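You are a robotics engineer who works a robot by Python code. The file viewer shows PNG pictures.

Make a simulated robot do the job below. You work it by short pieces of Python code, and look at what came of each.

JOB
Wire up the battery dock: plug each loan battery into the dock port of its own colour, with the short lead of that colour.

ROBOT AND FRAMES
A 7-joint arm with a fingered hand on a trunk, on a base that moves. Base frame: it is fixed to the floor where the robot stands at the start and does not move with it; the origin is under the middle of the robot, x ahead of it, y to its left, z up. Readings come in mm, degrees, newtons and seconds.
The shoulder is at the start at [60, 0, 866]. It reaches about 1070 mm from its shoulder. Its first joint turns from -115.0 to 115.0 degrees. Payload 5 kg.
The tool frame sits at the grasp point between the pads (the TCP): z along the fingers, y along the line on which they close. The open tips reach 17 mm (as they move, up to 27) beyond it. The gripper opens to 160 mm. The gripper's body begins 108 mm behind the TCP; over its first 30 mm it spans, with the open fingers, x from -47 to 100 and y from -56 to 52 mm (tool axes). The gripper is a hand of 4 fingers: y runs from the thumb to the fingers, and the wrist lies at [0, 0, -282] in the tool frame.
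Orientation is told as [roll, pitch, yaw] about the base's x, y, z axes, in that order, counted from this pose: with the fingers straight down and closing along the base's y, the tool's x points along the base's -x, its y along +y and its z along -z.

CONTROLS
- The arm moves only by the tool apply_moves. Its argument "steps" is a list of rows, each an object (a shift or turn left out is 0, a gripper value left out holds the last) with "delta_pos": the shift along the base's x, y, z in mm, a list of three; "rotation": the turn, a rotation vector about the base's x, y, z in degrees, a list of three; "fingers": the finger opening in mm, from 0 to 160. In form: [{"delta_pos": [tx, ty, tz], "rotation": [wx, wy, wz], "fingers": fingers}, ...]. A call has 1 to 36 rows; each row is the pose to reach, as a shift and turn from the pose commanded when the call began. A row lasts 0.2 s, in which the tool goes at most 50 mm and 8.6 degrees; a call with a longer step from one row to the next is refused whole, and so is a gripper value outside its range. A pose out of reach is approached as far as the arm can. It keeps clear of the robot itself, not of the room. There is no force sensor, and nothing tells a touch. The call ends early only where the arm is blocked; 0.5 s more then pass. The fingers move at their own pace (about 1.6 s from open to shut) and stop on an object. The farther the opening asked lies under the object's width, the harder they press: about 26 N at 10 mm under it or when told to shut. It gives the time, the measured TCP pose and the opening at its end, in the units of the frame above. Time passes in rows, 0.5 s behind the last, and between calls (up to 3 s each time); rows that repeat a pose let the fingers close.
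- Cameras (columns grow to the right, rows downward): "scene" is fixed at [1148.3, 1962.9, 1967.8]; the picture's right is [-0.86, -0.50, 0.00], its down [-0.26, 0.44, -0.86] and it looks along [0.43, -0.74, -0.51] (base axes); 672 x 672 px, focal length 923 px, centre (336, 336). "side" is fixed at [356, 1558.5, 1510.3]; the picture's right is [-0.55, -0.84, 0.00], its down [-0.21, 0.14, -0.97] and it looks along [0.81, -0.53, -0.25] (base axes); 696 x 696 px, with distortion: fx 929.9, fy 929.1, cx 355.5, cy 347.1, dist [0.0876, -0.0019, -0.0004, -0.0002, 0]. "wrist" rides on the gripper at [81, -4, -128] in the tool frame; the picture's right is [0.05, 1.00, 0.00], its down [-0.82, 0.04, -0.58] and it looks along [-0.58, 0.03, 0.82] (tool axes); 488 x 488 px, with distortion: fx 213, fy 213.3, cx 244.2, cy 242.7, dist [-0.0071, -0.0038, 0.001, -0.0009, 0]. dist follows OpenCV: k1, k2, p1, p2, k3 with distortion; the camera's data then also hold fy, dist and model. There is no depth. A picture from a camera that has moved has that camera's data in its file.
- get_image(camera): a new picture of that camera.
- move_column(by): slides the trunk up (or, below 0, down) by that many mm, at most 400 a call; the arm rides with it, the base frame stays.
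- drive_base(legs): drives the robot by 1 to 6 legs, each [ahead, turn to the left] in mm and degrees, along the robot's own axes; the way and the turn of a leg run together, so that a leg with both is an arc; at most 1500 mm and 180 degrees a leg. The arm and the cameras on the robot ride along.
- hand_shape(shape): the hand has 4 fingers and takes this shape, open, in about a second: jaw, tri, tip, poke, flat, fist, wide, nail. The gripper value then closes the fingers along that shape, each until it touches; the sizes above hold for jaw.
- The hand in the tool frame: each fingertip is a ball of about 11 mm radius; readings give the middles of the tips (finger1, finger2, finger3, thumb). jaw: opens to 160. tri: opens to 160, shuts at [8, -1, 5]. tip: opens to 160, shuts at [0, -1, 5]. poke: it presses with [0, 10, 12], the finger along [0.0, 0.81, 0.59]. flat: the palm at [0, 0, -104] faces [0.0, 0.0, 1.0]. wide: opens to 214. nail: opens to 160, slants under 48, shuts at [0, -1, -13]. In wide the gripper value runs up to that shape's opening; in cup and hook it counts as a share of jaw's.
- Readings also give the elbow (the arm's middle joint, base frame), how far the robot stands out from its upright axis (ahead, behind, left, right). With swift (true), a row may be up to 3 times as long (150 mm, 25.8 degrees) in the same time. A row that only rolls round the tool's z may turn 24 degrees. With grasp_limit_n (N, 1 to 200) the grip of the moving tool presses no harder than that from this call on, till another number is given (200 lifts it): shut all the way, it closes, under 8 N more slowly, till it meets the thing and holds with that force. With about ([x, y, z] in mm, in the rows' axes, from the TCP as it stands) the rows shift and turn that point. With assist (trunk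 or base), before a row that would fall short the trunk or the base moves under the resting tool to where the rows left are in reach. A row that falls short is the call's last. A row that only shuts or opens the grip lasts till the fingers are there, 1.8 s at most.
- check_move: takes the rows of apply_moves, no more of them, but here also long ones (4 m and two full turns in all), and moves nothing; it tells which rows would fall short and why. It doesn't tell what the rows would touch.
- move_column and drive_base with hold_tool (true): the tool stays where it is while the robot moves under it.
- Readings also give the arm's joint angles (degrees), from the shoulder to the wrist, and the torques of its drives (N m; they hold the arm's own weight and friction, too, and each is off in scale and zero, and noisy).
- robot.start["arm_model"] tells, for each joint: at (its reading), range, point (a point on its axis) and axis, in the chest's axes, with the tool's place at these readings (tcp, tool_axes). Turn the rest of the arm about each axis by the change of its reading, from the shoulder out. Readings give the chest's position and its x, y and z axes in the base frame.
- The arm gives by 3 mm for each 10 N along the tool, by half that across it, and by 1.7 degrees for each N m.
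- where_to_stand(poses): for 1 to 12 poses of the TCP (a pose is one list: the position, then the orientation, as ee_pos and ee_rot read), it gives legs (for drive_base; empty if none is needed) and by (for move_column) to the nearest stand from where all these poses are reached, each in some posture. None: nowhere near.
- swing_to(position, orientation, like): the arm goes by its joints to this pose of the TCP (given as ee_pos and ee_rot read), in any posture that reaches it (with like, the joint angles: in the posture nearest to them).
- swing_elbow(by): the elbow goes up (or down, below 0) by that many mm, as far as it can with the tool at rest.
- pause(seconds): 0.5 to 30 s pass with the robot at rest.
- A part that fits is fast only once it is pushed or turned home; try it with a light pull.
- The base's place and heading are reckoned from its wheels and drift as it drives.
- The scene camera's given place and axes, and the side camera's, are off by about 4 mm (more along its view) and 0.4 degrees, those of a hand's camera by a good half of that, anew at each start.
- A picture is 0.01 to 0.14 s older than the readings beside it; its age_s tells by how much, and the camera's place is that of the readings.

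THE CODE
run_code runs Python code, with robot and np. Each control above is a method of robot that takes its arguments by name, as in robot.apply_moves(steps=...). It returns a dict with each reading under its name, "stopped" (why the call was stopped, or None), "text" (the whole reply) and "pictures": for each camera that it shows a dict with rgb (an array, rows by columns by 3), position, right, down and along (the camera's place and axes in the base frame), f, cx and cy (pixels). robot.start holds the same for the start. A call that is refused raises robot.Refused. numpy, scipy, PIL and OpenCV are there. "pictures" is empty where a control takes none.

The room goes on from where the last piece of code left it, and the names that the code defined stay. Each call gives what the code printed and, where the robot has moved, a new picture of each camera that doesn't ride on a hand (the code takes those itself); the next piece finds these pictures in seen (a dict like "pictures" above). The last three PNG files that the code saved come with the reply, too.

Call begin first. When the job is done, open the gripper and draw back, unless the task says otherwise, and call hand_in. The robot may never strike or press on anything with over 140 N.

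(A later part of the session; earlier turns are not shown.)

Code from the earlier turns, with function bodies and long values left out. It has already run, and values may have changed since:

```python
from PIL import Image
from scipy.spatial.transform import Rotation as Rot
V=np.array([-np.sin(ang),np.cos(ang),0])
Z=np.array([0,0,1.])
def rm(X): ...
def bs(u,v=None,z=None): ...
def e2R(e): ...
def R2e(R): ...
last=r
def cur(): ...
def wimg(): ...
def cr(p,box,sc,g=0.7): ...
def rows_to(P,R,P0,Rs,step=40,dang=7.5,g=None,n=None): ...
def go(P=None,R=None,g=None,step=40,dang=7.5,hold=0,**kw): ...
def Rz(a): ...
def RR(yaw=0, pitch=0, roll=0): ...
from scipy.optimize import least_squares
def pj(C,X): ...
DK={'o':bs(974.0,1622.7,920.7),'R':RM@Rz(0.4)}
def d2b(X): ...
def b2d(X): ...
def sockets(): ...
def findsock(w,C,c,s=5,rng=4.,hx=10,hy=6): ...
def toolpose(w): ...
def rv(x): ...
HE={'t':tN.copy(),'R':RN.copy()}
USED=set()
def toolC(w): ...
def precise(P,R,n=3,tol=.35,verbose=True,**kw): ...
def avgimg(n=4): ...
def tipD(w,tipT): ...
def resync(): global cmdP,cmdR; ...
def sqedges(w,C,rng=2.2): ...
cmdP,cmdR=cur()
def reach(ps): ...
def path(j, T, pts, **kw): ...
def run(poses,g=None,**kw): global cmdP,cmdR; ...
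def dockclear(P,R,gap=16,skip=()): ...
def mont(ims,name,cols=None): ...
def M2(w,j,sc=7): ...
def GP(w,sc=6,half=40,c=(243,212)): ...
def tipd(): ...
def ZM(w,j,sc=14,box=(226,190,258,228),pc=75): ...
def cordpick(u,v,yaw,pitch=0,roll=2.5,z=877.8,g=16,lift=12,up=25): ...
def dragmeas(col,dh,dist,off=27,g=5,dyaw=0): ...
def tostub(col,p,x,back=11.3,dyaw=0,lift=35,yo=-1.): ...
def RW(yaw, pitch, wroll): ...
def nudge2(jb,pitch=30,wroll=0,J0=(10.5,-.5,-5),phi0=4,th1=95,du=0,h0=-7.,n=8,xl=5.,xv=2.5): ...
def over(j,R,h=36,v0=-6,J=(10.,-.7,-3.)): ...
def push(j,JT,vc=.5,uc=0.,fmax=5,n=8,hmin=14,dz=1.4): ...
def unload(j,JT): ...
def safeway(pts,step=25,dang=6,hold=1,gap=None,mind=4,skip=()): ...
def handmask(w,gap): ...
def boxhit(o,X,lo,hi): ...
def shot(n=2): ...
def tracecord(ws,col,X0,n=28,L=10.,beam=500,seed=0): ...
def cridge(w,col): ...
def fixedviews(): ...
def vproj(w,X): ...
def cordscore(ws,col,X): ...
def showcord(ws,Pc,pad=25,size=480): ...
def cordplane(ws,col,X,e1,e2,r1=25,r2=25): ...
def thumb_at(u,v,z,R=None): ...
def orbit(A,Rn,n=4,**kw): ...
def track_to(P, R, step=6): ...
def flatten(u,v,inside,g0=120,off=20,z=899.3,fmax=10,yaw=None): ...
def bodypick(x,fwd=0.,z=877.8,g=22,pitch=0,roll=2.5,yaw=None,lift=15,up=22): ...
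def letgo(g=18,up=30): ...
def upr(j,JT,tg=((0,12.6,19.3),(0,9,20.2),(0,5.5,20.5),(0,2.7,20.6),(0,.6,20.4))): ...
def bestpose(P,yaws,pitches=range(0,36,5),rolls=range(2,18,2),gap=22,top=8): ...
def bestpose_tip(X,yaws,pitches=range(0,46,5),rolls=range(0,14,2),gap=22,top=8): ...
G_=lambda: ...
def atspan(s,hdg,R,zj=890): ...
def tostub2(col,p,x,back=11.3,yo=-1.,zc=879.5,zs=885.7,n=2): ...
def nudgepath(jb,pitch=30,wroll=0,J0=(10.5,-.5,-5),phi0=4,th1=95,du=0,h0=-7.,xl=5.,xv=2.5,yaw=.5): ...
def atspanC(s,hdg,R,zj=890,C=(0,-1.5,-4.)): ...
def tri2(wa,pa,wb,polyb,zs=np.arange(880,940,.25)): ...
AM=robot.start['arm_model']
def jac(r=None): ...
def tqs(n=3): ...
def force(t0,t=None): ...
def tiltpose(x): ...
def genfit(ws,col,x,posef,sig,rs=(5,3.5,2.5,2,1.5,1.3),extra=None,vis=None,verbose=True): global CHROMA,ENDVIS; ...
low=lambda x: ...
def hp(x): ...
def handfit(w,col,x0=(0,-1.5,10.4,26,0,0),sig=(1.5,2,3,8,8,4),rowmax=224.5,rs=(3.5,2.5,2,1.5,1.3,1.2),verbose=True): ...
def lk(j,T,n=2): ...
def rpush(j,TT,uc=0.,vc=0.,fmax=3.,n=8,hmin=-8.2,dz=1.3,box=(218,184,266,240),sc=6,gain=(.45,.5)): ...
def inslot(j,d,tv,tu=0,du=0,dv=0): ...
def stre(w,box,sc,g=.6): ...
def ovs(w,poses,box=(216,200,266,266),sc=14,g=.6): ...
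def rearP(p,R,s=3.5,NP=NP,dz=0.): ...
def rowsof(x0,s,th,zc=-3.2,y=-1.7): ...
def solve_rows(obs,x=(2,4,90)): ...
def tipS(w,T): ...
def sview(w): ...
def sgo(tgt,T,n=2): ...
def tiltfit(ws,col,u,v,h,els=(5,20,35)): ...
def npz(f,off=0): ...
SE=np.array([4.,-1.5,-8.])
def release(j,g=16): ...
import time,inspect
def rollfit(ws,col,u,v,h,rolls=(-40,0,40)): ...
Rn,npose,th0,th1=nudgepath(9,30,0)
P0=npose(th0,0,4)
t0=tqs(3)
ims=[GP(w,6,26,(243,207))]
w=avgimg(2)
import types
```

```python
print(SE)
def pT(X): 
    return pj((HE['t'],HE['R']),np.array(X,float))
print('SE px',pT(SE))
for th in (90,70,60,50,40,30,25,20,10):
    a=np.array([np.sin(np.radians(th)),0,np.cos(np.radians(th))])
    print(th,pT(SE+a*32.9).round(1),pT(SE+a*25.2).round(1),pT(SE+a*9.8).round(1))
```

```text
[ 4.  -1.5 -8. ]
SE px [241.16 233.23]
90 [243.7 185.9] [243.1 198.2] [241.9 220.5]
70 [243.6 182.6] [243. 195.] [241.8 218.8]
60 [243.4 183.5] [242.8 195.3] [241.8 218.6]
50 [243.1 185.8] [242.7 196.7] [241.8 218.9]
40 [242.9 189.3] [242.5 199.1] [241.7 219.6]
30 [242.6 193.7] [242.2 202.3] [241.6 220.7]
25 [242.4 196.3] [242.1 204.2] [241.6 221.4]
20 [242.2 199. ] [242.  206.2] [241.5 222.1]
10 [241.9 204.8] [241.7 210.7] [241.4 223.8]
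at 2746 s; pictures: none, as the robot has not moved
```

```python
Rn,npose,th0,th1=nudgepath(12,30,13)
P0=npose(th0+(th1-th0)*.6,.6,6);print(rm(P0),dockclear(npose(th1,1,-6.5),Rn,2)[1:],reach([(npose(th1,1,-6.5),Rn)])[0])
safeway([(cmdP+Z*25,Rn),(P0+Z*35+V*8,Rn),(P0,Rn)],step=15,hold=2)
w=precise(P0,Rn,n=3,tol=.6);noff=cmdP-P0
t0=tqs(3);ims=[GP(w,6,26,(243,207))]
for f,o in ((.6,2),(.7,0),(.85,0),(1,0),(1,-2)):
    go(npz(f,o),step=2,hold=1);F=force(t0);print(f,o,F,tipd());ims.append(GP(wimg(),6,26,(243,207)))
    if np.linalg.norm(F)>3.5: break
mont(ims,'b.png',6)
```

```text
[1169.93 1744.18  999.51] (('bats', 12.3, [0, -33, -13]), ('shelf1', 109.0, [-52, 0, -137])) True
min dock ('bats', 12.0, [30, 100, 4]) [1169.93 1744.18  999.51] furn ('shelf1', 78.7, [-52, 0, -137]) [1169.93 1752.18 1034.51]
STOP None err [-42.61   9.72  37.29] 0.39261134998508973 [-13.3, -0.1, -35.0, 122.4, 23.0, 60.5, -172.9]
Traceback (most recent call last):
  File "code425", line 3, in <module>
    safeway([(cmdP+Z*25,Rn),(P0+Z*35+V*8,Rn),(P0,Rn)],step=15,hold=2)
    ~~~~~~~^^^^^^^^^^^^^^^^^^^^^^^^^^^^^^^^^^^^^^^^^^^^^^^^^^^^^^^^^^
  File "code237", line 10, in safeway
    for i in range(0,len(ps),36): r=run(ps[i:i+36])
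                                    ~~~^^^^^^^^^^^^
  File "code145", line 14, in run
    cmdP,cmdR=P,R;raise RuntimeError('fell short')
                  ^^^^^^^^^^^^^^^^^^^^^^^^^^^^^^^^
RuntimeError: fell short
at 2749 s; pictures: scene, side
```

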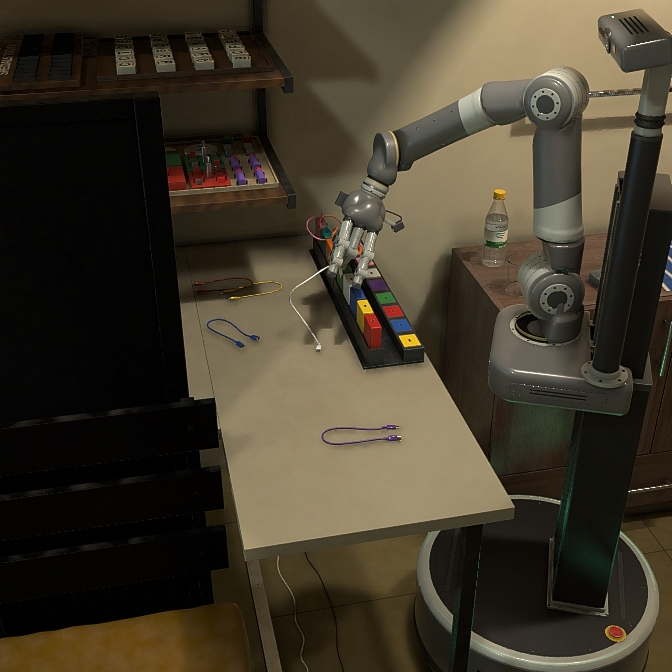

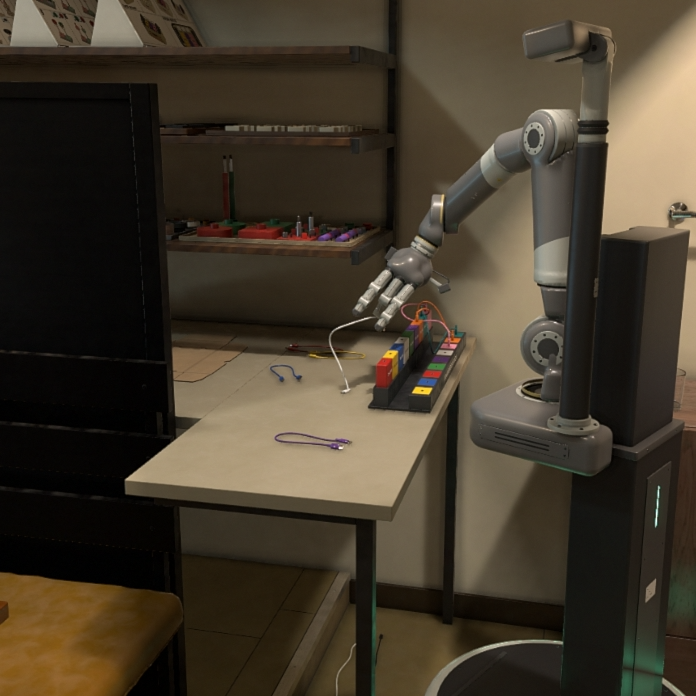

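```python
CQ=np.eye(3);Ct=np.zeros(3)
def upd(r):
    global last,lastraw
    if 'ee_pos' in r:
        if 'corr' in r: r=lastraw
        lastraw=r;r=dict(r);r['corr']=True
        r['ee_pos']=list(CQ@np.array(r['ee_pos'])+Ct);r['ee_rot']=list(R2e(CQ@e2R(r['ee_rot'])))
        for k in ('elbow','chest position'): r[k]=list(CQ@np.array(r[k])+Ct)
        r['chest axes']=np.array(r['chest axes'])@CQ.T
        last=r
    return r
def wimg():
    r=robot.get_image(camera='wrist');p=dict(r['pictures']['wrist'])
    p['position']=CQ@np.array(p['position'])+Ct
    for k in ('right','down','along'): p[k]=CQ@np.array(p[k])
    p['tcp']=cur();return p
def mkrows(poses,g=None):
    out=[]
    for P,R in poses:
        d={'delta_pos':[float(x) for x in CQ.T@(P-cmdP)],'rotation':[float(x) for x in CQ.T@Rot.from_matrix(R@cmdR.T).as_rotvec(degrees=True)]}
        if g is not None:d['fingers']=float(g)
        out.append(d)
    return out
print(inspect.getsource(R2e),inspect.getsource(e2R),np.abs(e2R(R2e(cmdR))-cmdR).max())
upd(robot.pause(seconds=.5));resync()
go(bs(1040,1780,1060),RR(.5,25,2),step=15,hold=2)
def sview(): 
    w=shot(3);P,R=toolpose(w);Pm,Rm=toolC(w);print(w['ns'],rm(Pm-P));return w
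print(last['joint angles'])
w=avgimg(2);mont([GP(w,8,30),cr(w,(0,0,488,488),1)],'b.png')
```

```text
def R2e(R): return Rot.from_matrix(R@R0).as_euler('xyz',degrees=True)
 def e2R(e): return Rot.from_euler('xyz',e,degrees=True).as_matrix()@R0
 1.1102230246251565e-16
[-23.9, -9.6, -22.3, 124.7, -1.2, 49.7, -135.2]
at 2754 s; pictures: scene, side, b.png
```

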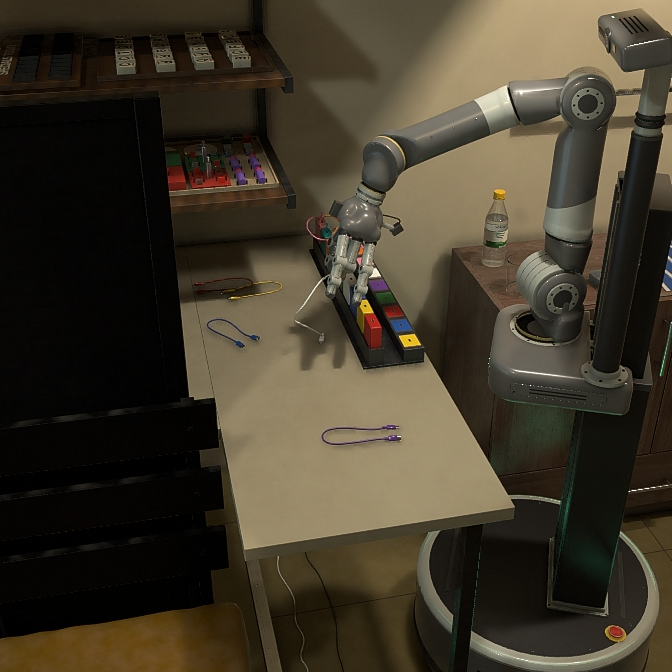

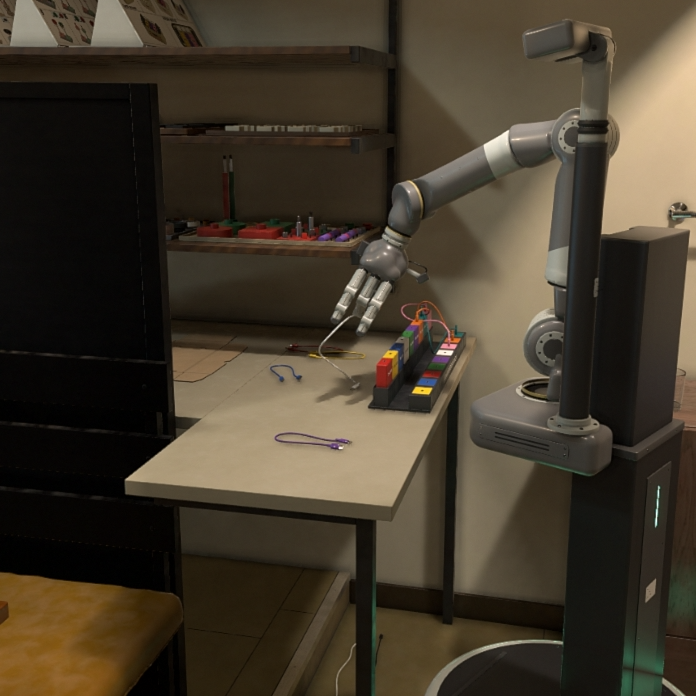

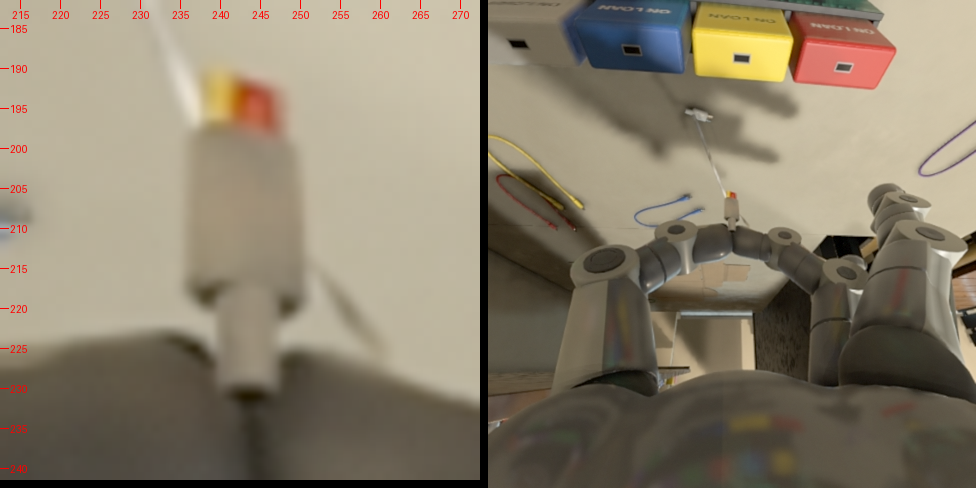

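```python
def reloc(ws,apply=False,tol=7,x0=None):
    global CQ,Ct,cmdP,cmdR
    Cs=[]
    for w in ws: P,R=toolpose(w);Cs.append((P+R@HE['t'],R@HE['R']))
    c0=d2b([200,0,0]);x=np.zeros(4) if x0 is None else np.array(x0,float)
    def mk(C,x): Q=Rz(x[3]);return (c0+Q@(C[0]-c0)+x[:3],Q@C[1])
    for it in range(4):
        O=[]
        for w,C0 in zip(ws,Cs):
            C=mk(C0,x);CD=(b2d(C[0]),DK['R'].T@C[1]);obs=[]
            for j,c in enumerate(sockets()):
                if j in USED or np.linalg.norm(c-CD[0])>420: continue
                f=findsock(w,CD,c)
                if f and f[2]>0.9 and f[3]>15 and f[4]<0.25*f[3] and np.linalg.norm(f[1]-c)<(tol if it<2 else 3): obs.append((j,c,f[0]))
            E=sqedges(w,C,2.2 if it<3 else 1.6) if it>0 else []
            O.append((obs,E))
        def f(x):
            r=[np.zeros(0)]
            for (obs,E),C0 in zip(O,Cs):
                C=mk(C0,x)
                if obs: r.append(((pj(C,d2b(np.array([o[1] for o in obs])))-np.array([o[2] for o in obs]))/np.array([.25 if o[0]<9 else .6 for o in obs])[:,None]).ravel())
                if E: r.append(((pj(C,d2b(np.array([e[0] for e in E])))-np.array([e[3] for e in E]))*np.array([e[2] for e in E])).sum(1)/1.)
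            r=np.concatenate(r);return np.r_[np.sign(r)*np.sqrt(3*np.log1p(r*r/3)),x[2]/.3]
        x=least_squares(f,x+1e-4,x_scale=[1,1,1,.2]).x
        print(it,[([o[0] for o in obs],len(E)) for obs,E in O],rm(x[:3]),round(x[3],3),'rms',np.sqrt(np.mean(f(x)**2)).round(2))
    if apply:
        Q=Rz(x[3]);CQ=Q@CQ;Ct=c0+Q@(Ct-c0)+x[:3];cmdP=c0+Q@(cmdP-c0)+x[:3];cmdR=Q@cmdR;upd(lastraw)
    return x
go(bs(1060,1770,1075),RR(.5,-5,0),step=15,hold=2);wa=avgimg(3)
reloc([wa]);Image.fromarray(cr(wa,(0,0,488,300),2)).save('b.png')
```

```text
0 [([0, 2, 4, 9, 10, 11, 13], 0)] [ 0.05 -0.62  0.11] -0.149 rms 0.49
1 [([0, 2, 4, 9, 10, 11, 13], 117)] [ 0.01 -0.62  0.16] -0.135 rms 0.27
2 [([0, 2, 4, 9, 10, 11, 13], 118)] [ 0.   -0.62  0.17] -0.131 rms 0.27
3 [([0, 2, 4, 9, 10, 11, 13], 118)] [-0.   -0.6   0.19] -0.131 rms 0.28
at 2756 s; pictures: scene, side, b.png
```

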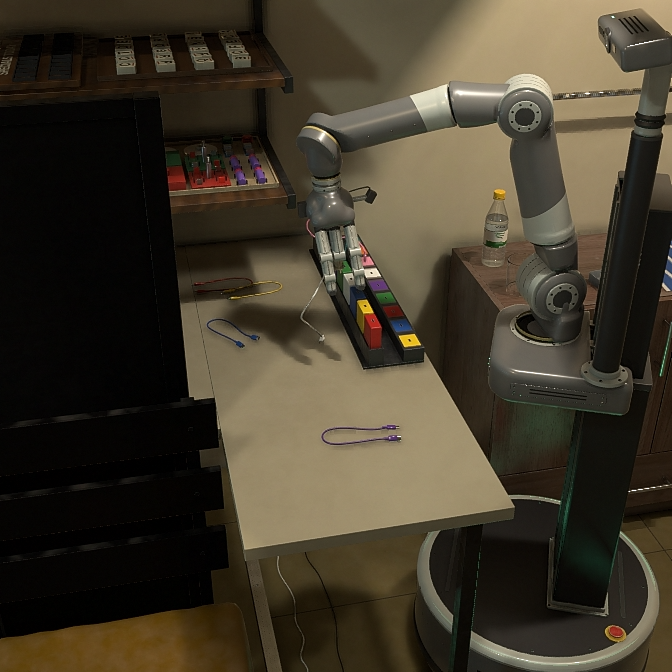

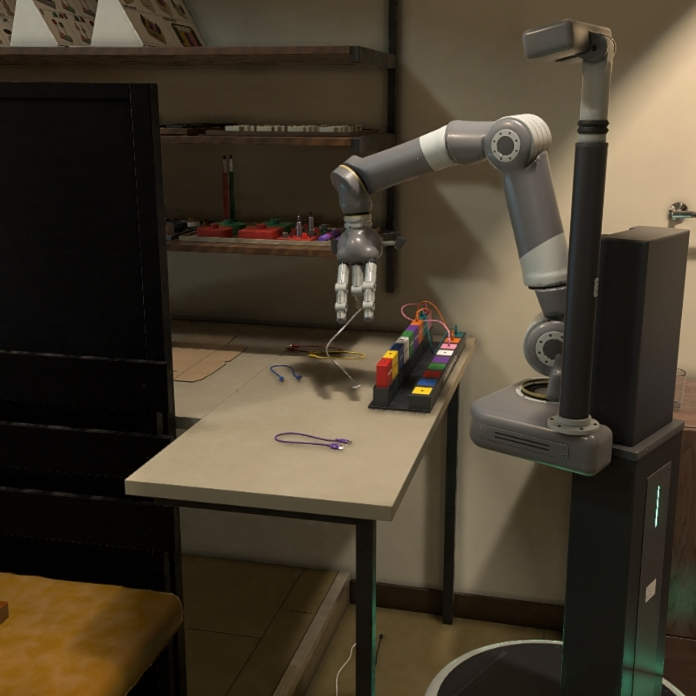

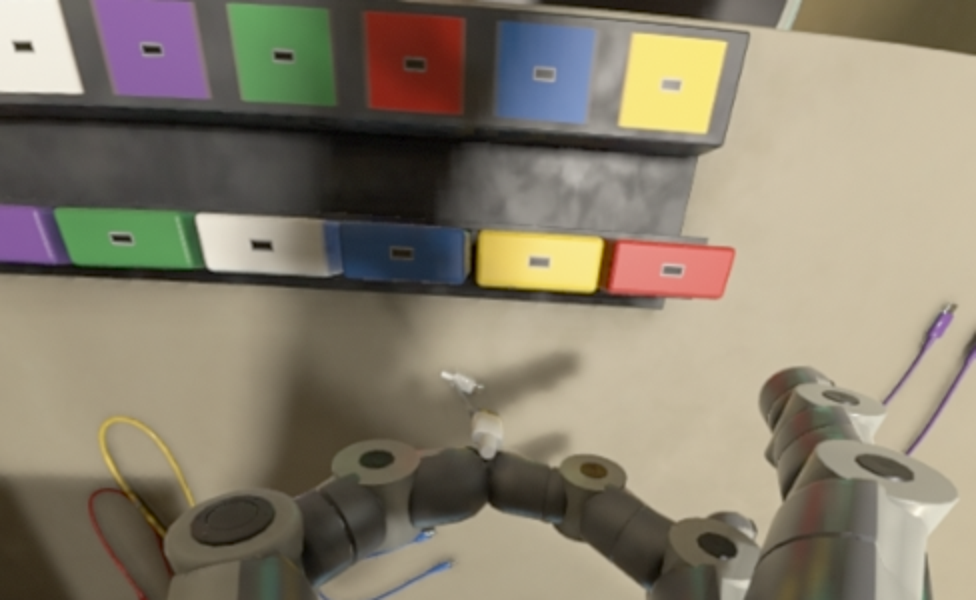

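```python
im0=GP(wa,8,30);print(tipd())
r=upd(robot.drive_base(legs=[[-170,0]],hold_tool=True));print(r['stopped'],r['robot x, y, heading'],r['joint angles'],rm(cur()[0]))
cmdP,cmdR=cur()
upd(robot.pause(seconds=1));wb=avgimg(3)
x_=reloc([wb]);mont([im0,GP(wb,8,30),cr(wb,(0,0,488,300),1.6)],'b.png')
```

```text
18.9
None [1375.5, 190.6, 17.9] [-15.0, 35.9, -20.1, 61.4, -25.5, 108.3, -152.7] [1062.  1771.6 1075.7]
0 [([1, 3, 4, 9, 11, 12, 13], 0)] [-0.78 -4.    0.21] 0.06 rms 0.41
1 [([1, 3, 4, 9, 11, 12, 13], 124)] [-0.81 -4.    0.24] 0.062 rms 0.26
2 [([1, 3, 4, 9, 11, 12, 13], 124)] [-0.81 -4.    0.24] 0.063 rms 0.26
3 [([1, 3, 4, 9, 11, 12, 13], 124)] [-0.81 -3.99  0.25] 0.059 rms 0.24
at 2761 s; pictures: scene, side, b.png
```

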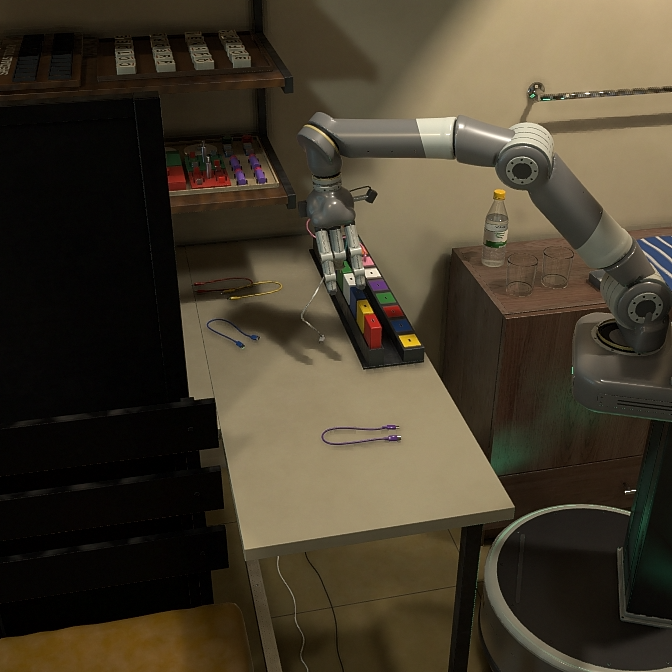

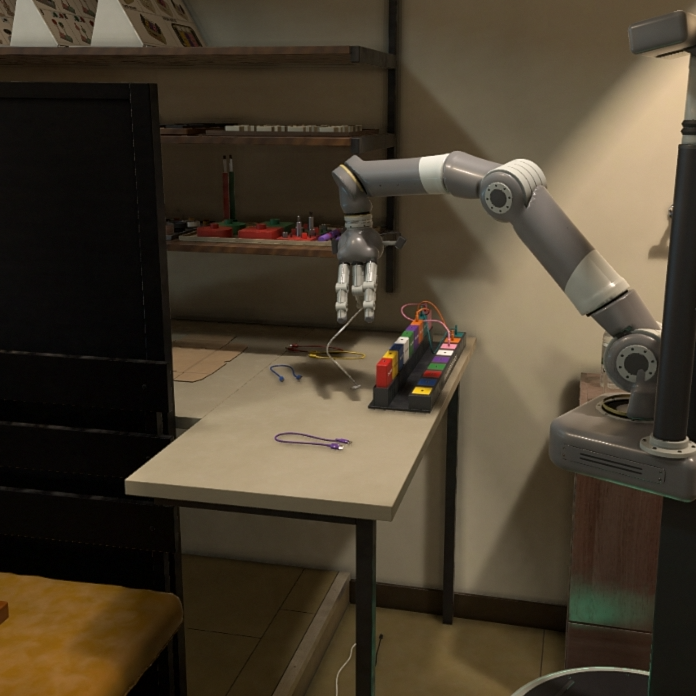

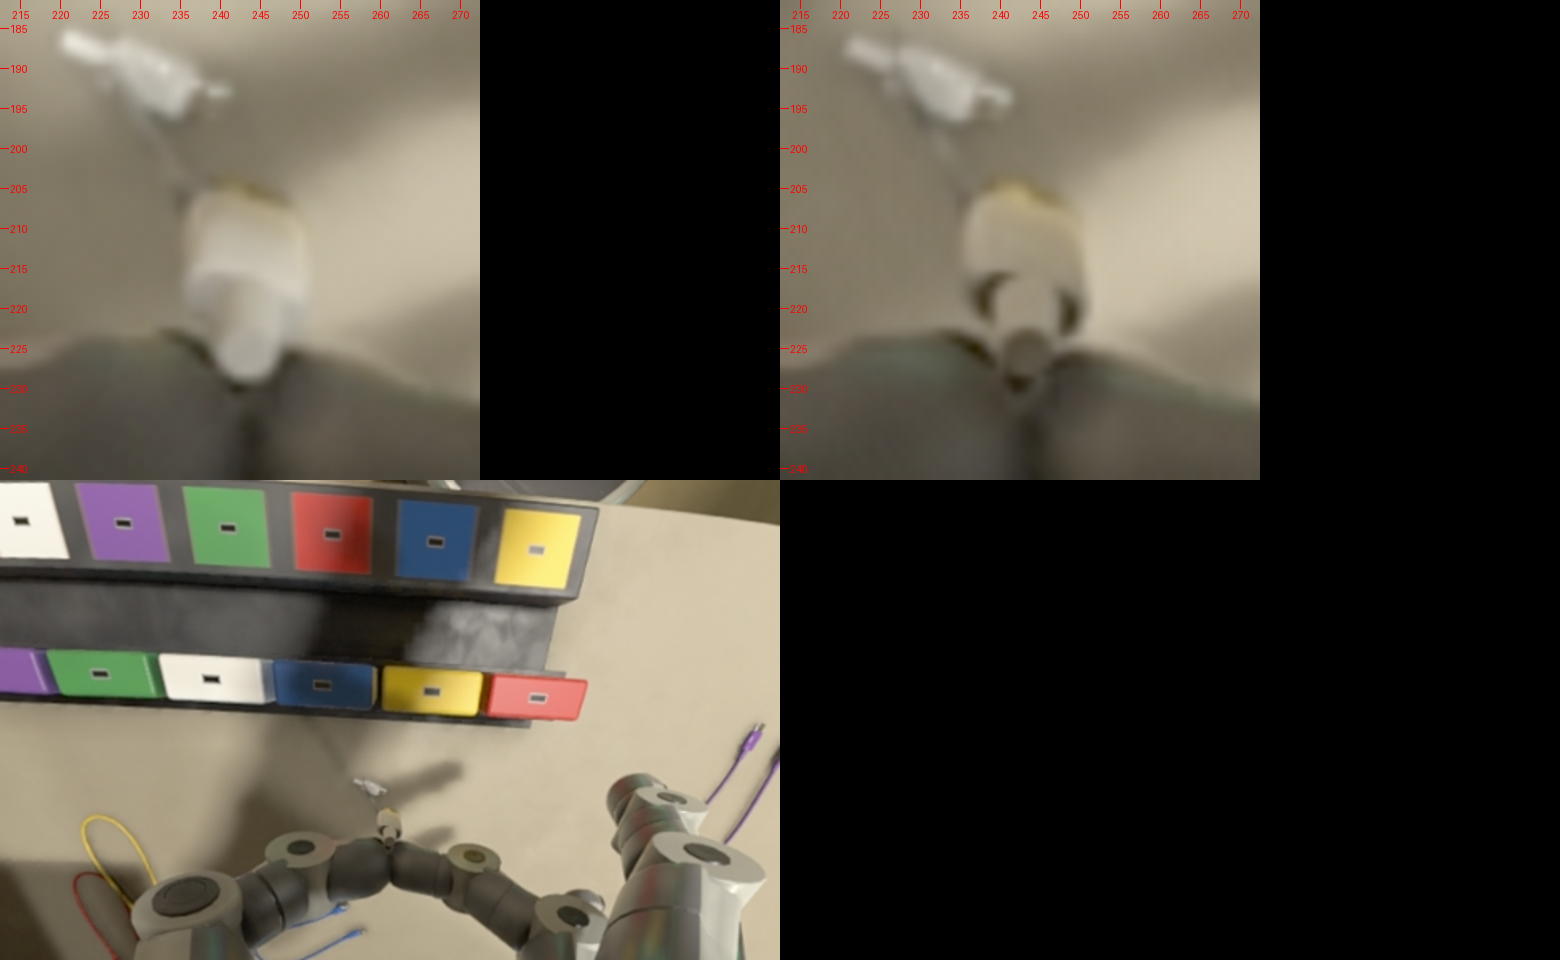

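```python
x_=reloc([wb],apply=True)
```

```text
0 [([1, 3, 4, 9, 11, 12, 13], 0)] [-0.78 -4.    0.21] 0.06 rms 0.41
1 [([1, 3, 4, 9, 11, 12, 13], 124)] [-0.81 -4.    0.24] 0.062 rms 0.26
2 [([1, 3, 4, 9, 11, 12, 13], 124)] [-0.81 -4.    0.24] 0.063 rms 0.26
3 [([1, 3, 4, 9, 11, 12, 13], 124)] [-0.81 -3.99  0.25] 0.059 rms 0.24
at 2761 s; pictures: none, as the robot has not moved
```

```python
Rh=RW(.5,30,0)
safeway([(bs(1020,1830,1130),RW(.5,15,0)),(bs(930,1900,1210),Rh)],step=15,hold=6)
ims=[GP(avgimg(2),8,30)]
safeway([(bs(935,1895,1170),Rh),(bs(960,1820,1080),Rh),(bs(972,1750,1020),Rh)],step=12,hold=3)
w=avgimg(2);ims+=[GP(w,8,30),cr(w,(0,0,488,488),1)];mont(ims,'b.png');print(last['joint angles'],tipd())
```

```text
min dock ('bats', 91.5, [30, 100, 4]) [1055.18 1776.42 1083.67] furn ('shelf1', 105.6, [0, -61, -47]) [1055.18 1776.42 1083.67]
min dock ('bats', 41.4, [0, -33, -13]) [ 972. 1750. 1020.] furn ('panel', 172.4, [-30, 124, -14]) [ 931.25 1898.75 1200.  ]
[-17.5, 7.8, -12.8, 115.1, 14.6, 35.7, -137.2] 18.9
at 2772 s; pictures: scene, side, b.png
```

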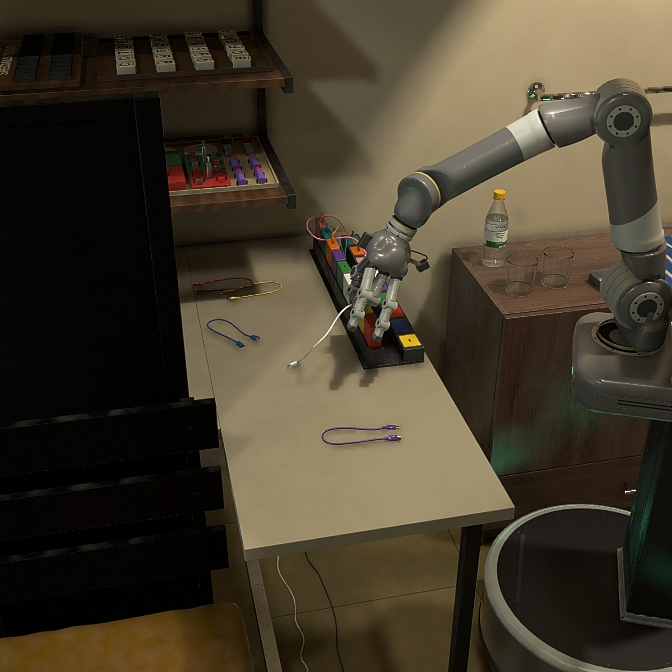

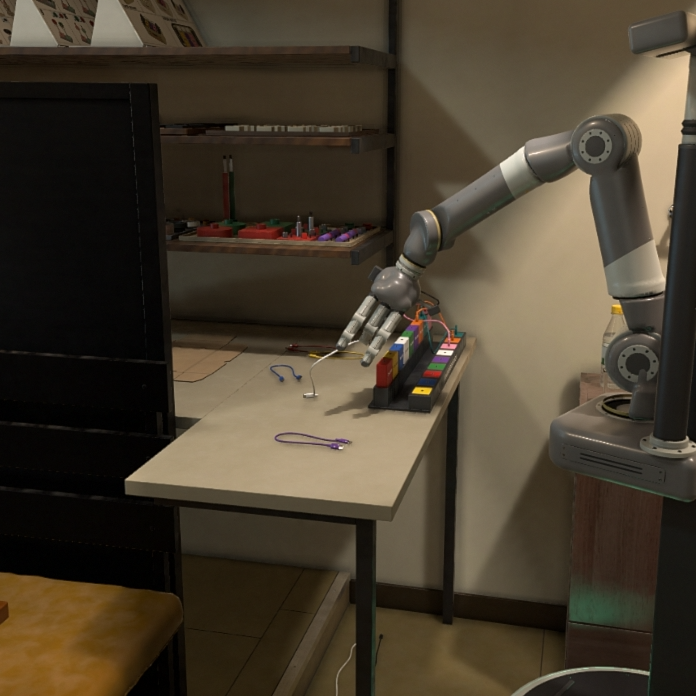

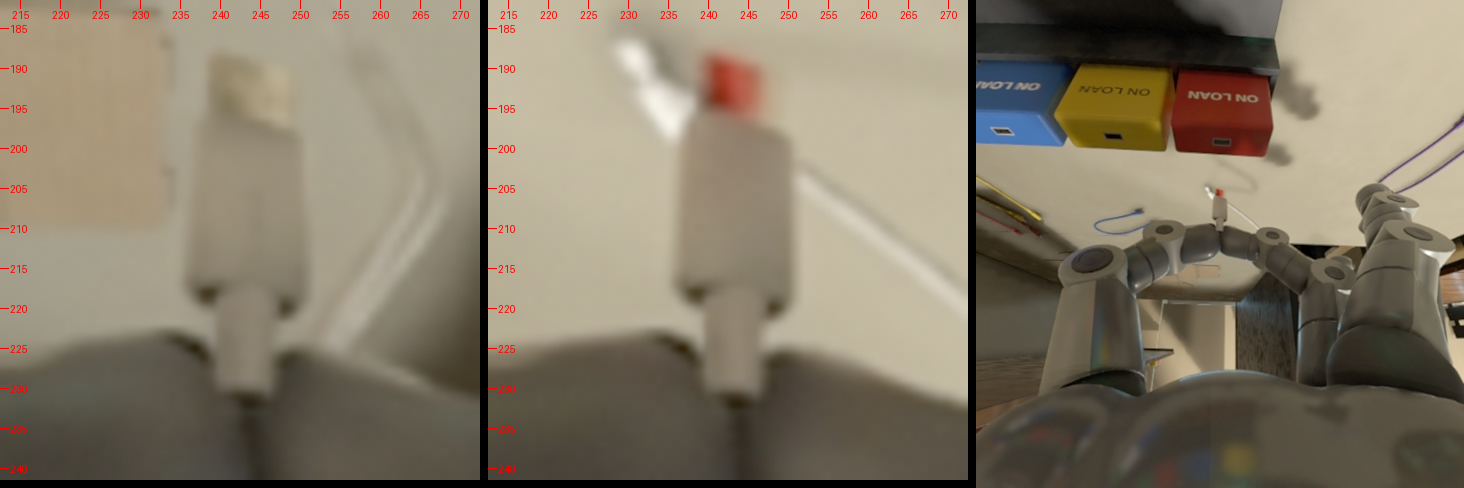

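```python
j=12;Rh=RW(.5,24,6);JT=np.array([10.5,-.5,-5.])
P=over(j,Rh,h=36,v0=-6,J=JT)
safeway([(bs(985,1755,1040),Rh),(bs(1150,1750,1040),Rh),(P+Z*10+V*10,Rh),(P,Rh)],step=12,hold=4)
print(last['joint angles'])
w=shot(3);print(w['ns'],tipD(w,JT)-sockets()[j])
mont([ZM(w,j,12,(224,176,268,236)),cr(w,(0,0,488,488),1.4)],'b.png')
```

```text
(('bats', 20.4, [30, 100, 4]), ('shelf1', 107.1, [-52, 0, -137])) ('bats', -3.3, [30, 100, 4])
min dock ('bats', 20.4, [30, 100, 4]) [1169.95 1712.74 1016.46] furn ('shelf1', 77.5, [-20, -26, -125]) [1150. 1750. 1040.]
[4.1, 22.9, -16.8, 93.4, 15.9, 65.0, -168.2]
(5, 92) [ 0.6  -5.86 37.12]
at 2781 s; pictures: scene, side, b.png
```

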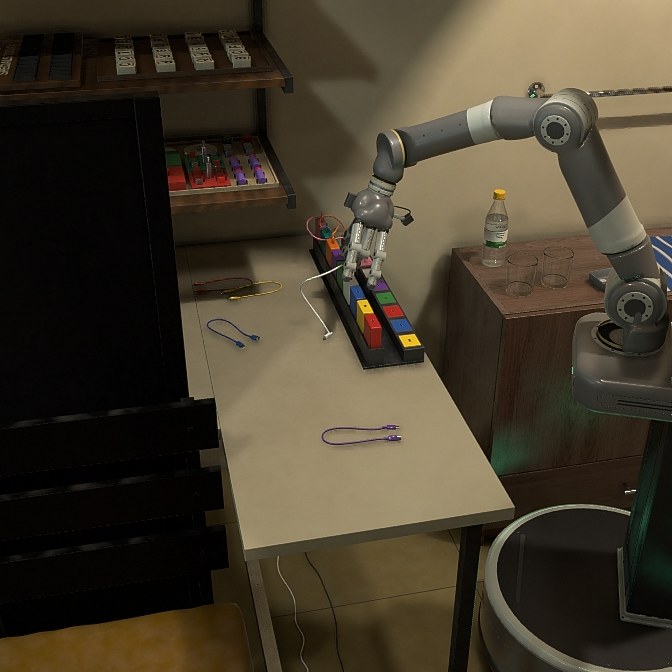

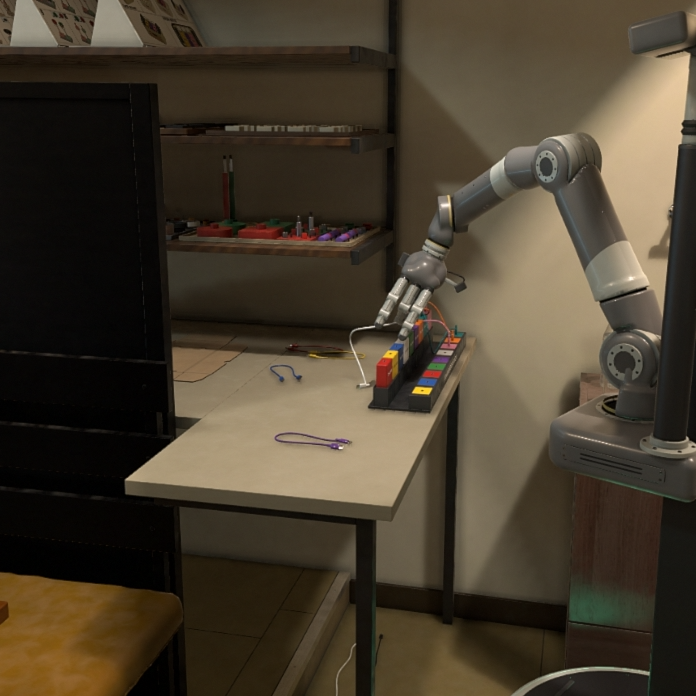

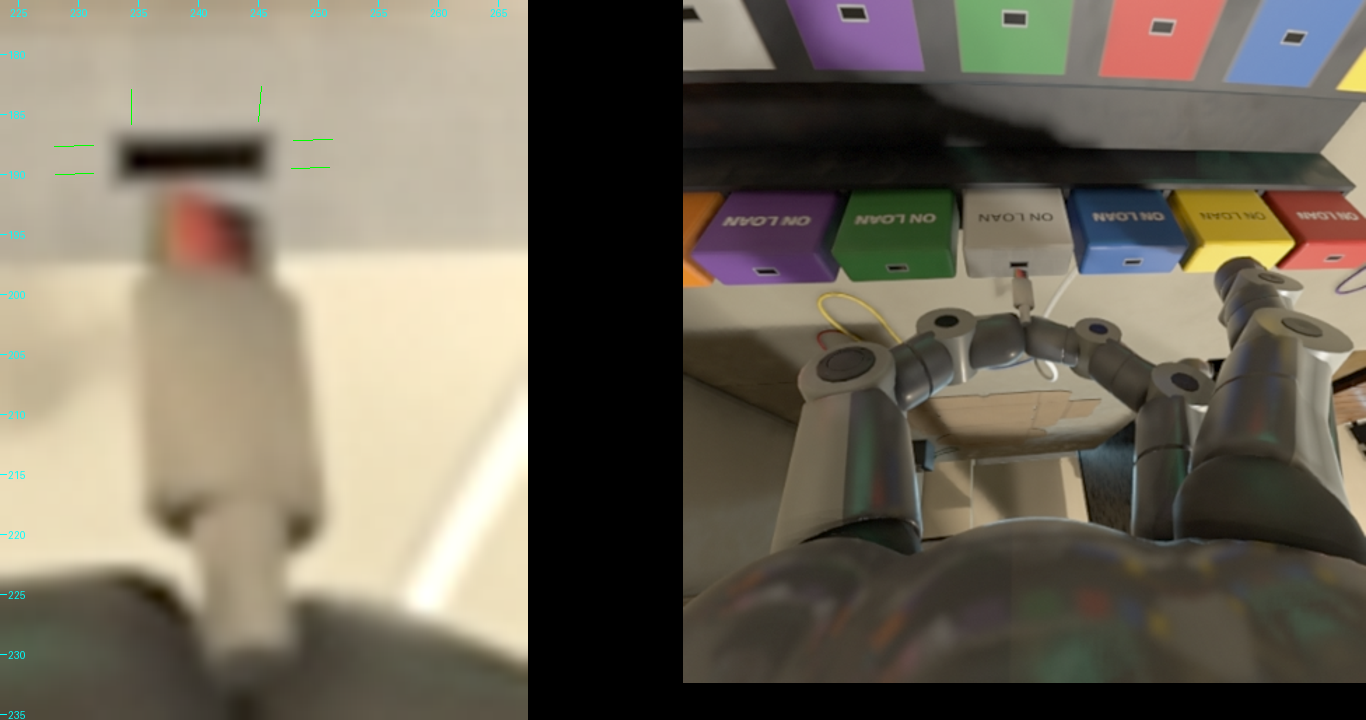

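```python
print(AM)
def fk(q,r=None,chest=None):
    r=last if r is None else r
    Rc=np.eye(3);tc=np.zeros(3);pt=[]
    for i in range(7):
        a=Rc@np.array(AM['axis'][i]);p=Rc@np.array(AM['point'][i])+tc;pt.append(p)
        Q=rv(a/np.linalg.norm(a)*(q[i]-AM['at'][i]));Rc=Q@Rc;tc=Q@(tc-p)+p
    CA,c=(np.array(r['chest axes']).T,np.array(r['chest position'])) if chest is None else chest
    return c+CA@(Rc@np.array(AM['tcp'])+tc),CA@Rc@np.array(AM['tool_axes']).T,[c+CA@p for p in pt]
Pf,Rf,pts=fk(last['joint angles']);print(rm(Pf),rm(cur()[0]),np.degrees(Rot.from_matrix(Rf@cur()[1].T).magnitude()),rm(np.array(pts)))
def ik(P,R,q0,fix,chest=None):
    def f(q):
        Pf,Rf,_=fk(q,chest=chest);return np.r_[(Pf-P)/5,Rot.from_matrix(Rf@R.T).as_rotvec(degrees=True),q[2]-fix]
    s=least_squares(f,np.array(q0,float));return s.x,s.cost
Rt=RW(.5,24,12);Pt=d2b(sockets()[12]+[0,0,10])-Rt@JT
for j3 in (-60,-45,-30,-15,0,15,30):
    q,c=ik(Pt,Rt,last['joint angles'],j3);print(q.round(0),round(c,2),rm(fk(q)[2][3]).round(0))
```

```text
{'at': [-25.45, 14.54, 19.87, 59.65, -55.87, 135.57, -97.5], 'range': [[-112.0, 112.0], [-18.0, 155.0], [-147.0, 147.0], [2.0, 147.0], [-164.0, 164.0], [-164.0, 164.0], [-172.0, 172.0]], 'point': [[60.0, -0.1, -99.9], [60.0, -0.1, 0.1], [86.3, 12.4, 112.4], [174.4, 69.2, 365.2], [256.4, 141.5, 438.9], [443.0, 317.1, 515.2], [443.0, 317.1, 445.2]], 'axis': [[0.0, 0.0001, -1.0], [-0.4297, 0.903, 0.0001], [0.2267, 0.1077, 0.968], [-0.7012, 0.7079, 0.0854], [0.6979, 0.6568, 0.2855], [0.1131, 0.8586, -0.4999], [0.0001, 0.0003, -1.0]], 'slides': [False, False, False, False, False, False, False], 'tcp': [443.0, 317.2, 233.5], 'tool_axes': [[-1.0, 0.0, -0.0001], [0.0, 1.0, 0.0003], [0.0001, 0.0003, -1.0]]}
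[1171.63 1712.36 1018.28] [1170.99 1711.63 1018.25] 0.15591149003613514 [[ 826.25 1188.61  964.94]
 [ 826.25 1188.62 1064.94]
 [ 848.32 1228.02 1171.81]
 [ 926.82 1344.85 1406.51]
 [1020.29 1436.06 1388.41]
 [1199.55 1598.34 1274.35]
 [1192.62 1626.66 1210.71]]
[ -22.   40.  -60.   91.   38.   89. -193.] 0.0 [ 875. 1453. 1346.]
[ -14.   34.  -45.   91.   32.   80. -185.] 0.0 [ 902. 1416. 1371.]
[  -3.   30.  -30.   91.   26.   74. -178.] 0.0 [ 926. 1387. 1384.]
[   7.   28.  -15.   91.   19.   69. -172.] 0.0 [ 949. 1362. 1390.]
[  19.   27.    0.   91.   13.   65. -166.] 0.0 [ 972. 1340. 1392.]
[  30.   28.   15.   91.    5.   63. -159.] 0.0 [ 995. 1319. 1390.]
[  41.   30.   30.   91.   -4.   61. -152.] 0.0 [1020. 1297. 1384.]
at 2781 s; pictures: none, as the robot has not moved
```

```python
def posture(j3,P=None,R=None):
    global cmdP,cmdR
    P=cmdP if P is None else P;R=cmdR if R is None else R
    q=np.array(last['joint angles'])
    for a in np.linspace(q[2],j3,5): q,c=ik(P,R,q,a)
    print('like',q.round(0),round(c,2),'elbow',rm(fk(q)[2][3]).round(0))
    r=upd(robot.swing_to(position=[float(v) for v in CQ.T@(P-Ct)],orientation=[float(v) for v in R2e(CQ.T@R)],like=[float(v) for v in q]))
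    cmdP,cmdR=P.copy(),R.copy();print(r['stopped'],r['joint angles'],rm(cur()[0]-cmdP))
go(bs(1160,1735,1080),RW(.5,24,4),step=12,hold=2)
posture(28)
w=avgimg(2);mont([GP(w,8,30),cr(w,(0,0,488,488),1)],'b.png')
```

```text
like [  35.   22.   28.   87.  -10.   66. -147.] 0.0 elbow [ 972. 1292. 1410.]
None [34.9, 22.0, 27.5, 86.8, -9.9, 66.1, -146.9] [ 0.93 -0.68 -0.35]
at 2789 s; pictures: scene, side, b.png
```

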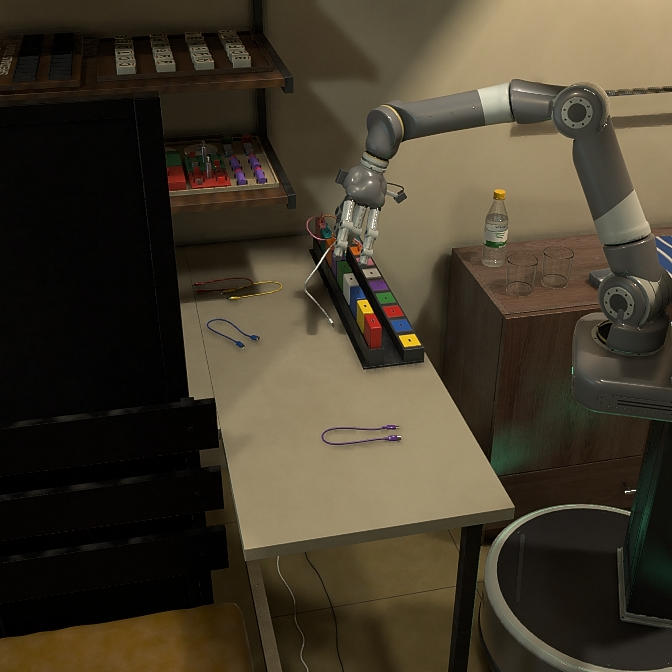

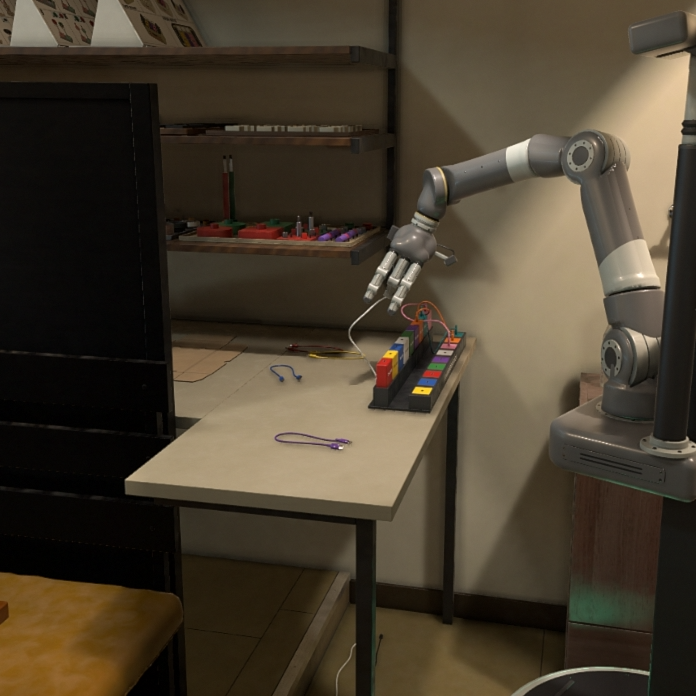

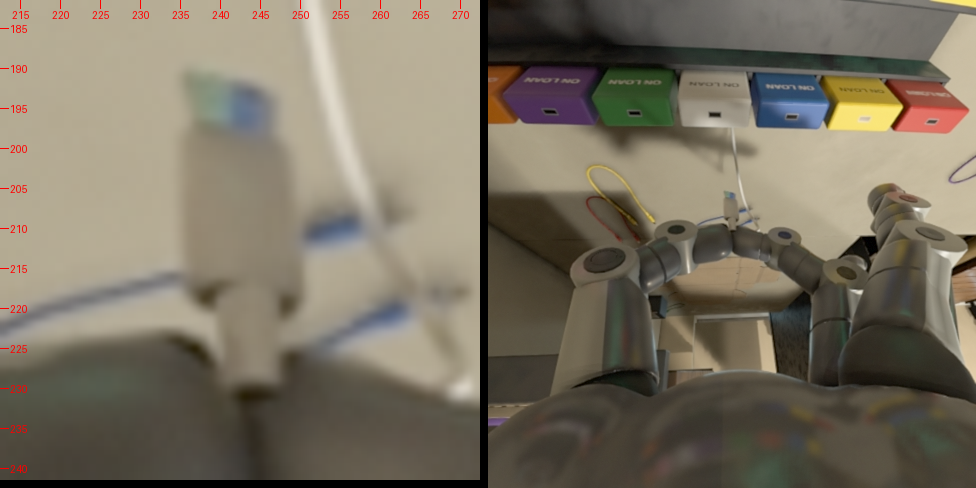

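```python
Rh=RW(.5,22,12)
P=over(j,Rh,h=36,v0=-6,J=JT);print(dockclear(d2b(sockets()[j]+[0,0,8.5])-Rh@JT,Rh,2)[1])
safeway([(bs(1100,1800,1130),RW(.5,22,0)),(bs(1030,1900,1205),RW(.5,22,0))],step=15,hold=5)
safeway([(bs(1035,1895,1160),RW(.5,22,0)),(bs(1075,1830,1060),RW(.5,22,2)),(bs(1140,1750,1025),Rh),(P,Rh)],step=12,hold=4)
print(last['joint angles'])
w=shot(3);print(w['ns'],tipD(w,JT)-sockets()[j])
mont([ZM(w,j,12,(224,176,268,236)),cr(w,(0,0,488,488),1.4)],'b.png')
```

```text
(('bats', 27.0, [0, -33, -13]), ('shelf1', 97.8, [-52, 0, -137])) ('bats', 4.0, [0, -33, -13])
('bats', -0.5, [0, -33, -13])
min dock ('bats', 85.4, [30, 100, 4]) [1151.43 1744.29 1087.14] furn ('shelf1', 60.3, [0, -61, -47]) [1108.57 1790.71 1122.86]
min dock ('bats', 27.0, [0, -33, -13]) [1169.85 1712.72 1016.13] furn ('shelf1', 64.8, [-20, -26, -125]) [1120.5 1774.  1035.5]
[41.2, 28.7, 31.2, 88.2, -8.4, 67.2, -150.7]
(7, 104) [-0.82 -5.21 36.1 ]
at 2803 s; pictures: scene, side, b.png
```

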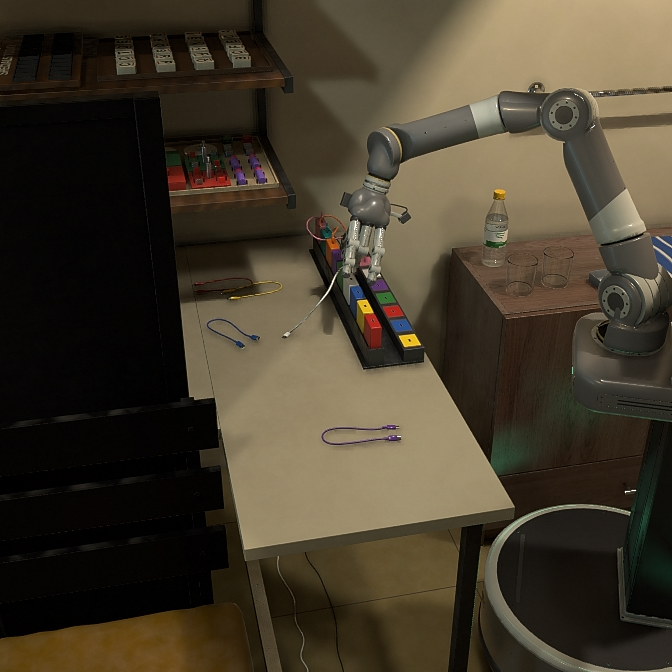

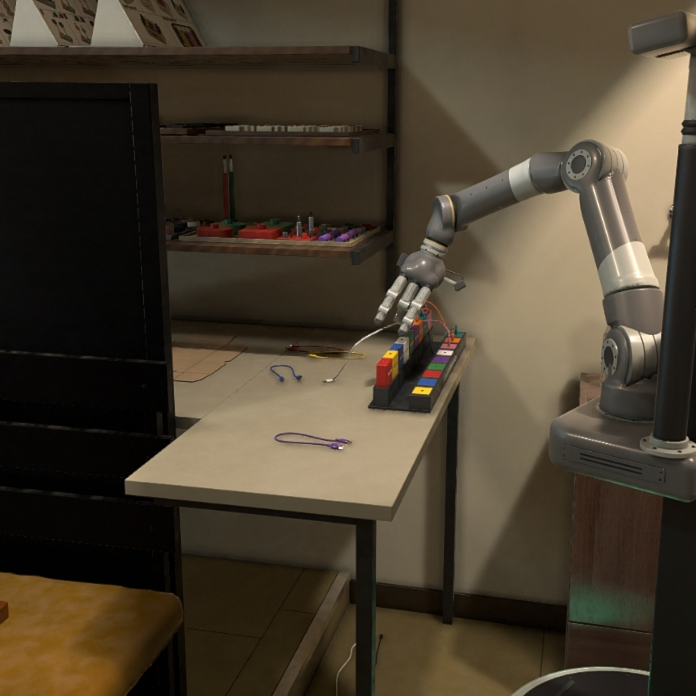

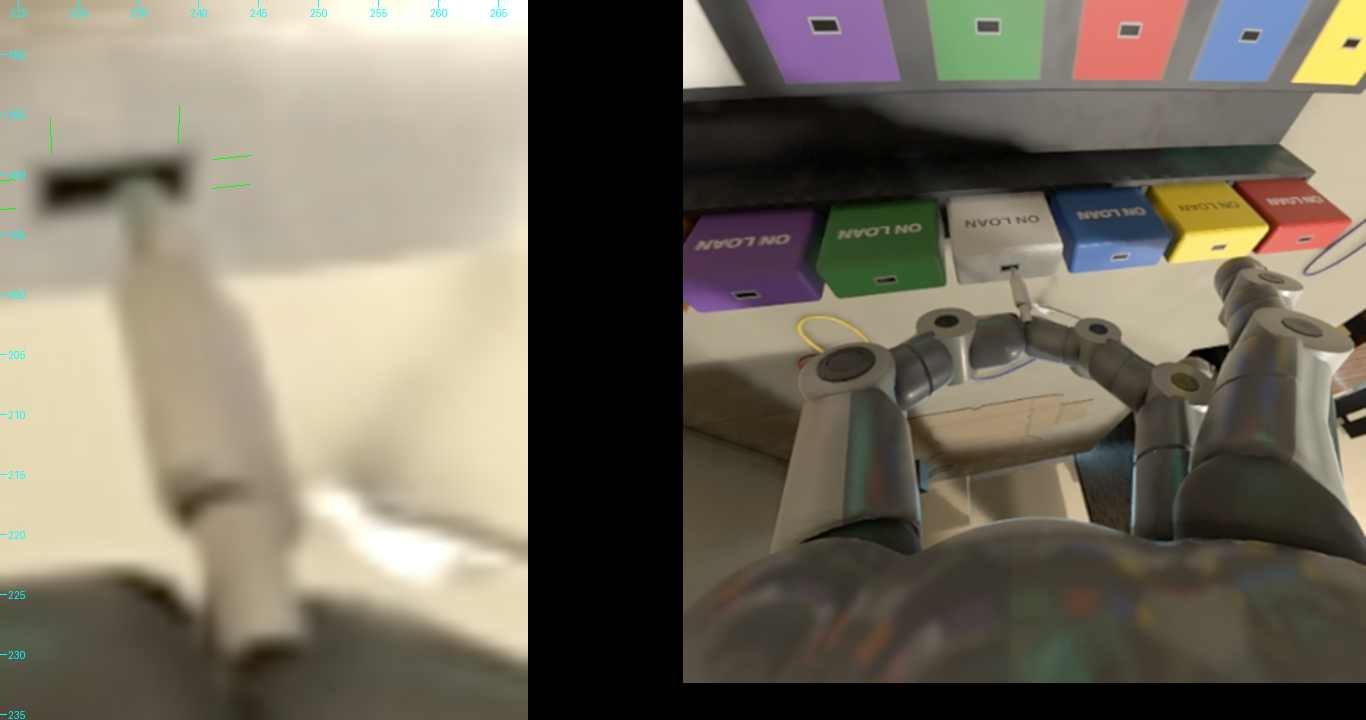

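```python
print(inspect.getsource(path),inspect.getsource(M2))
def jpath(j,JT,pts,step=1.5):
    w,t_=lk(j,JT,1);base=cmdP-DK['R']@t_
    ps=[];p0=(cmdP,cmdR)
    for q in pts:
        p=(base+DK['R']@np.array(q,float),cmdR);ps+=rows_to(p[0],p[1],*p0,step,6);p0=p
    run(ps+ps[-1:]*2);return lk(j,JT,2)
BB=(222,182,266,236)
t0=tqs(3);ims=[]
for pts in ([(0,-22,34),(0,-22,17)],[(0,-12,16.5)],[(0,-6,17)],[(0,-2,17.8)],[(0,2,19.5)]):
    w,t_=jpath(j,JT,pts,2);print(t_,force(t0));ims.append(ZM(w,j,8,BB))
mont(ims,'b.png')
```

```text
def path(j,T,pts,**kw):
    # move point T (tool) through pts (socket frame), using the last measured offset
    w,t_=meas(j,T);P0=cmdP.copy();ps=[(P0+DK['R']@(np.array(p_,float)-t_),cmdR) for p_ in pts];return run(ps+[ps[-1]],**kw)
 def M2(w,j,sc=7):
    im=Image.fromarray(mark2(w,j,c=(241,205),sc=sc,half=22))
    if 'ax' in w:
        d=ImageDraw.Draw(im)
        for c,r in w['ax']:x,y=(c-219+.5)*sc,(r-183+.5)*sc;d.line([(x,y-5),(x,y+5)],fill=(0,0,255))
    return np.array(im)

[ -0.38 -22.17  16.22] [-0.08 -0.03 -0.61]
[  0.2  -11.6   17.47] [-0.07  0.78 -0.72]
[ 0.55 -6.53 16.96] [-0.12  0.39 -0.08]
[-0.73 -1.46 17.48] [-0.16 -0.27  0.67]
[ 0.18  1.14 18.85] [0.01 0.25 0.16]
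at 2815 s; pictures: scene, side, b.png
```

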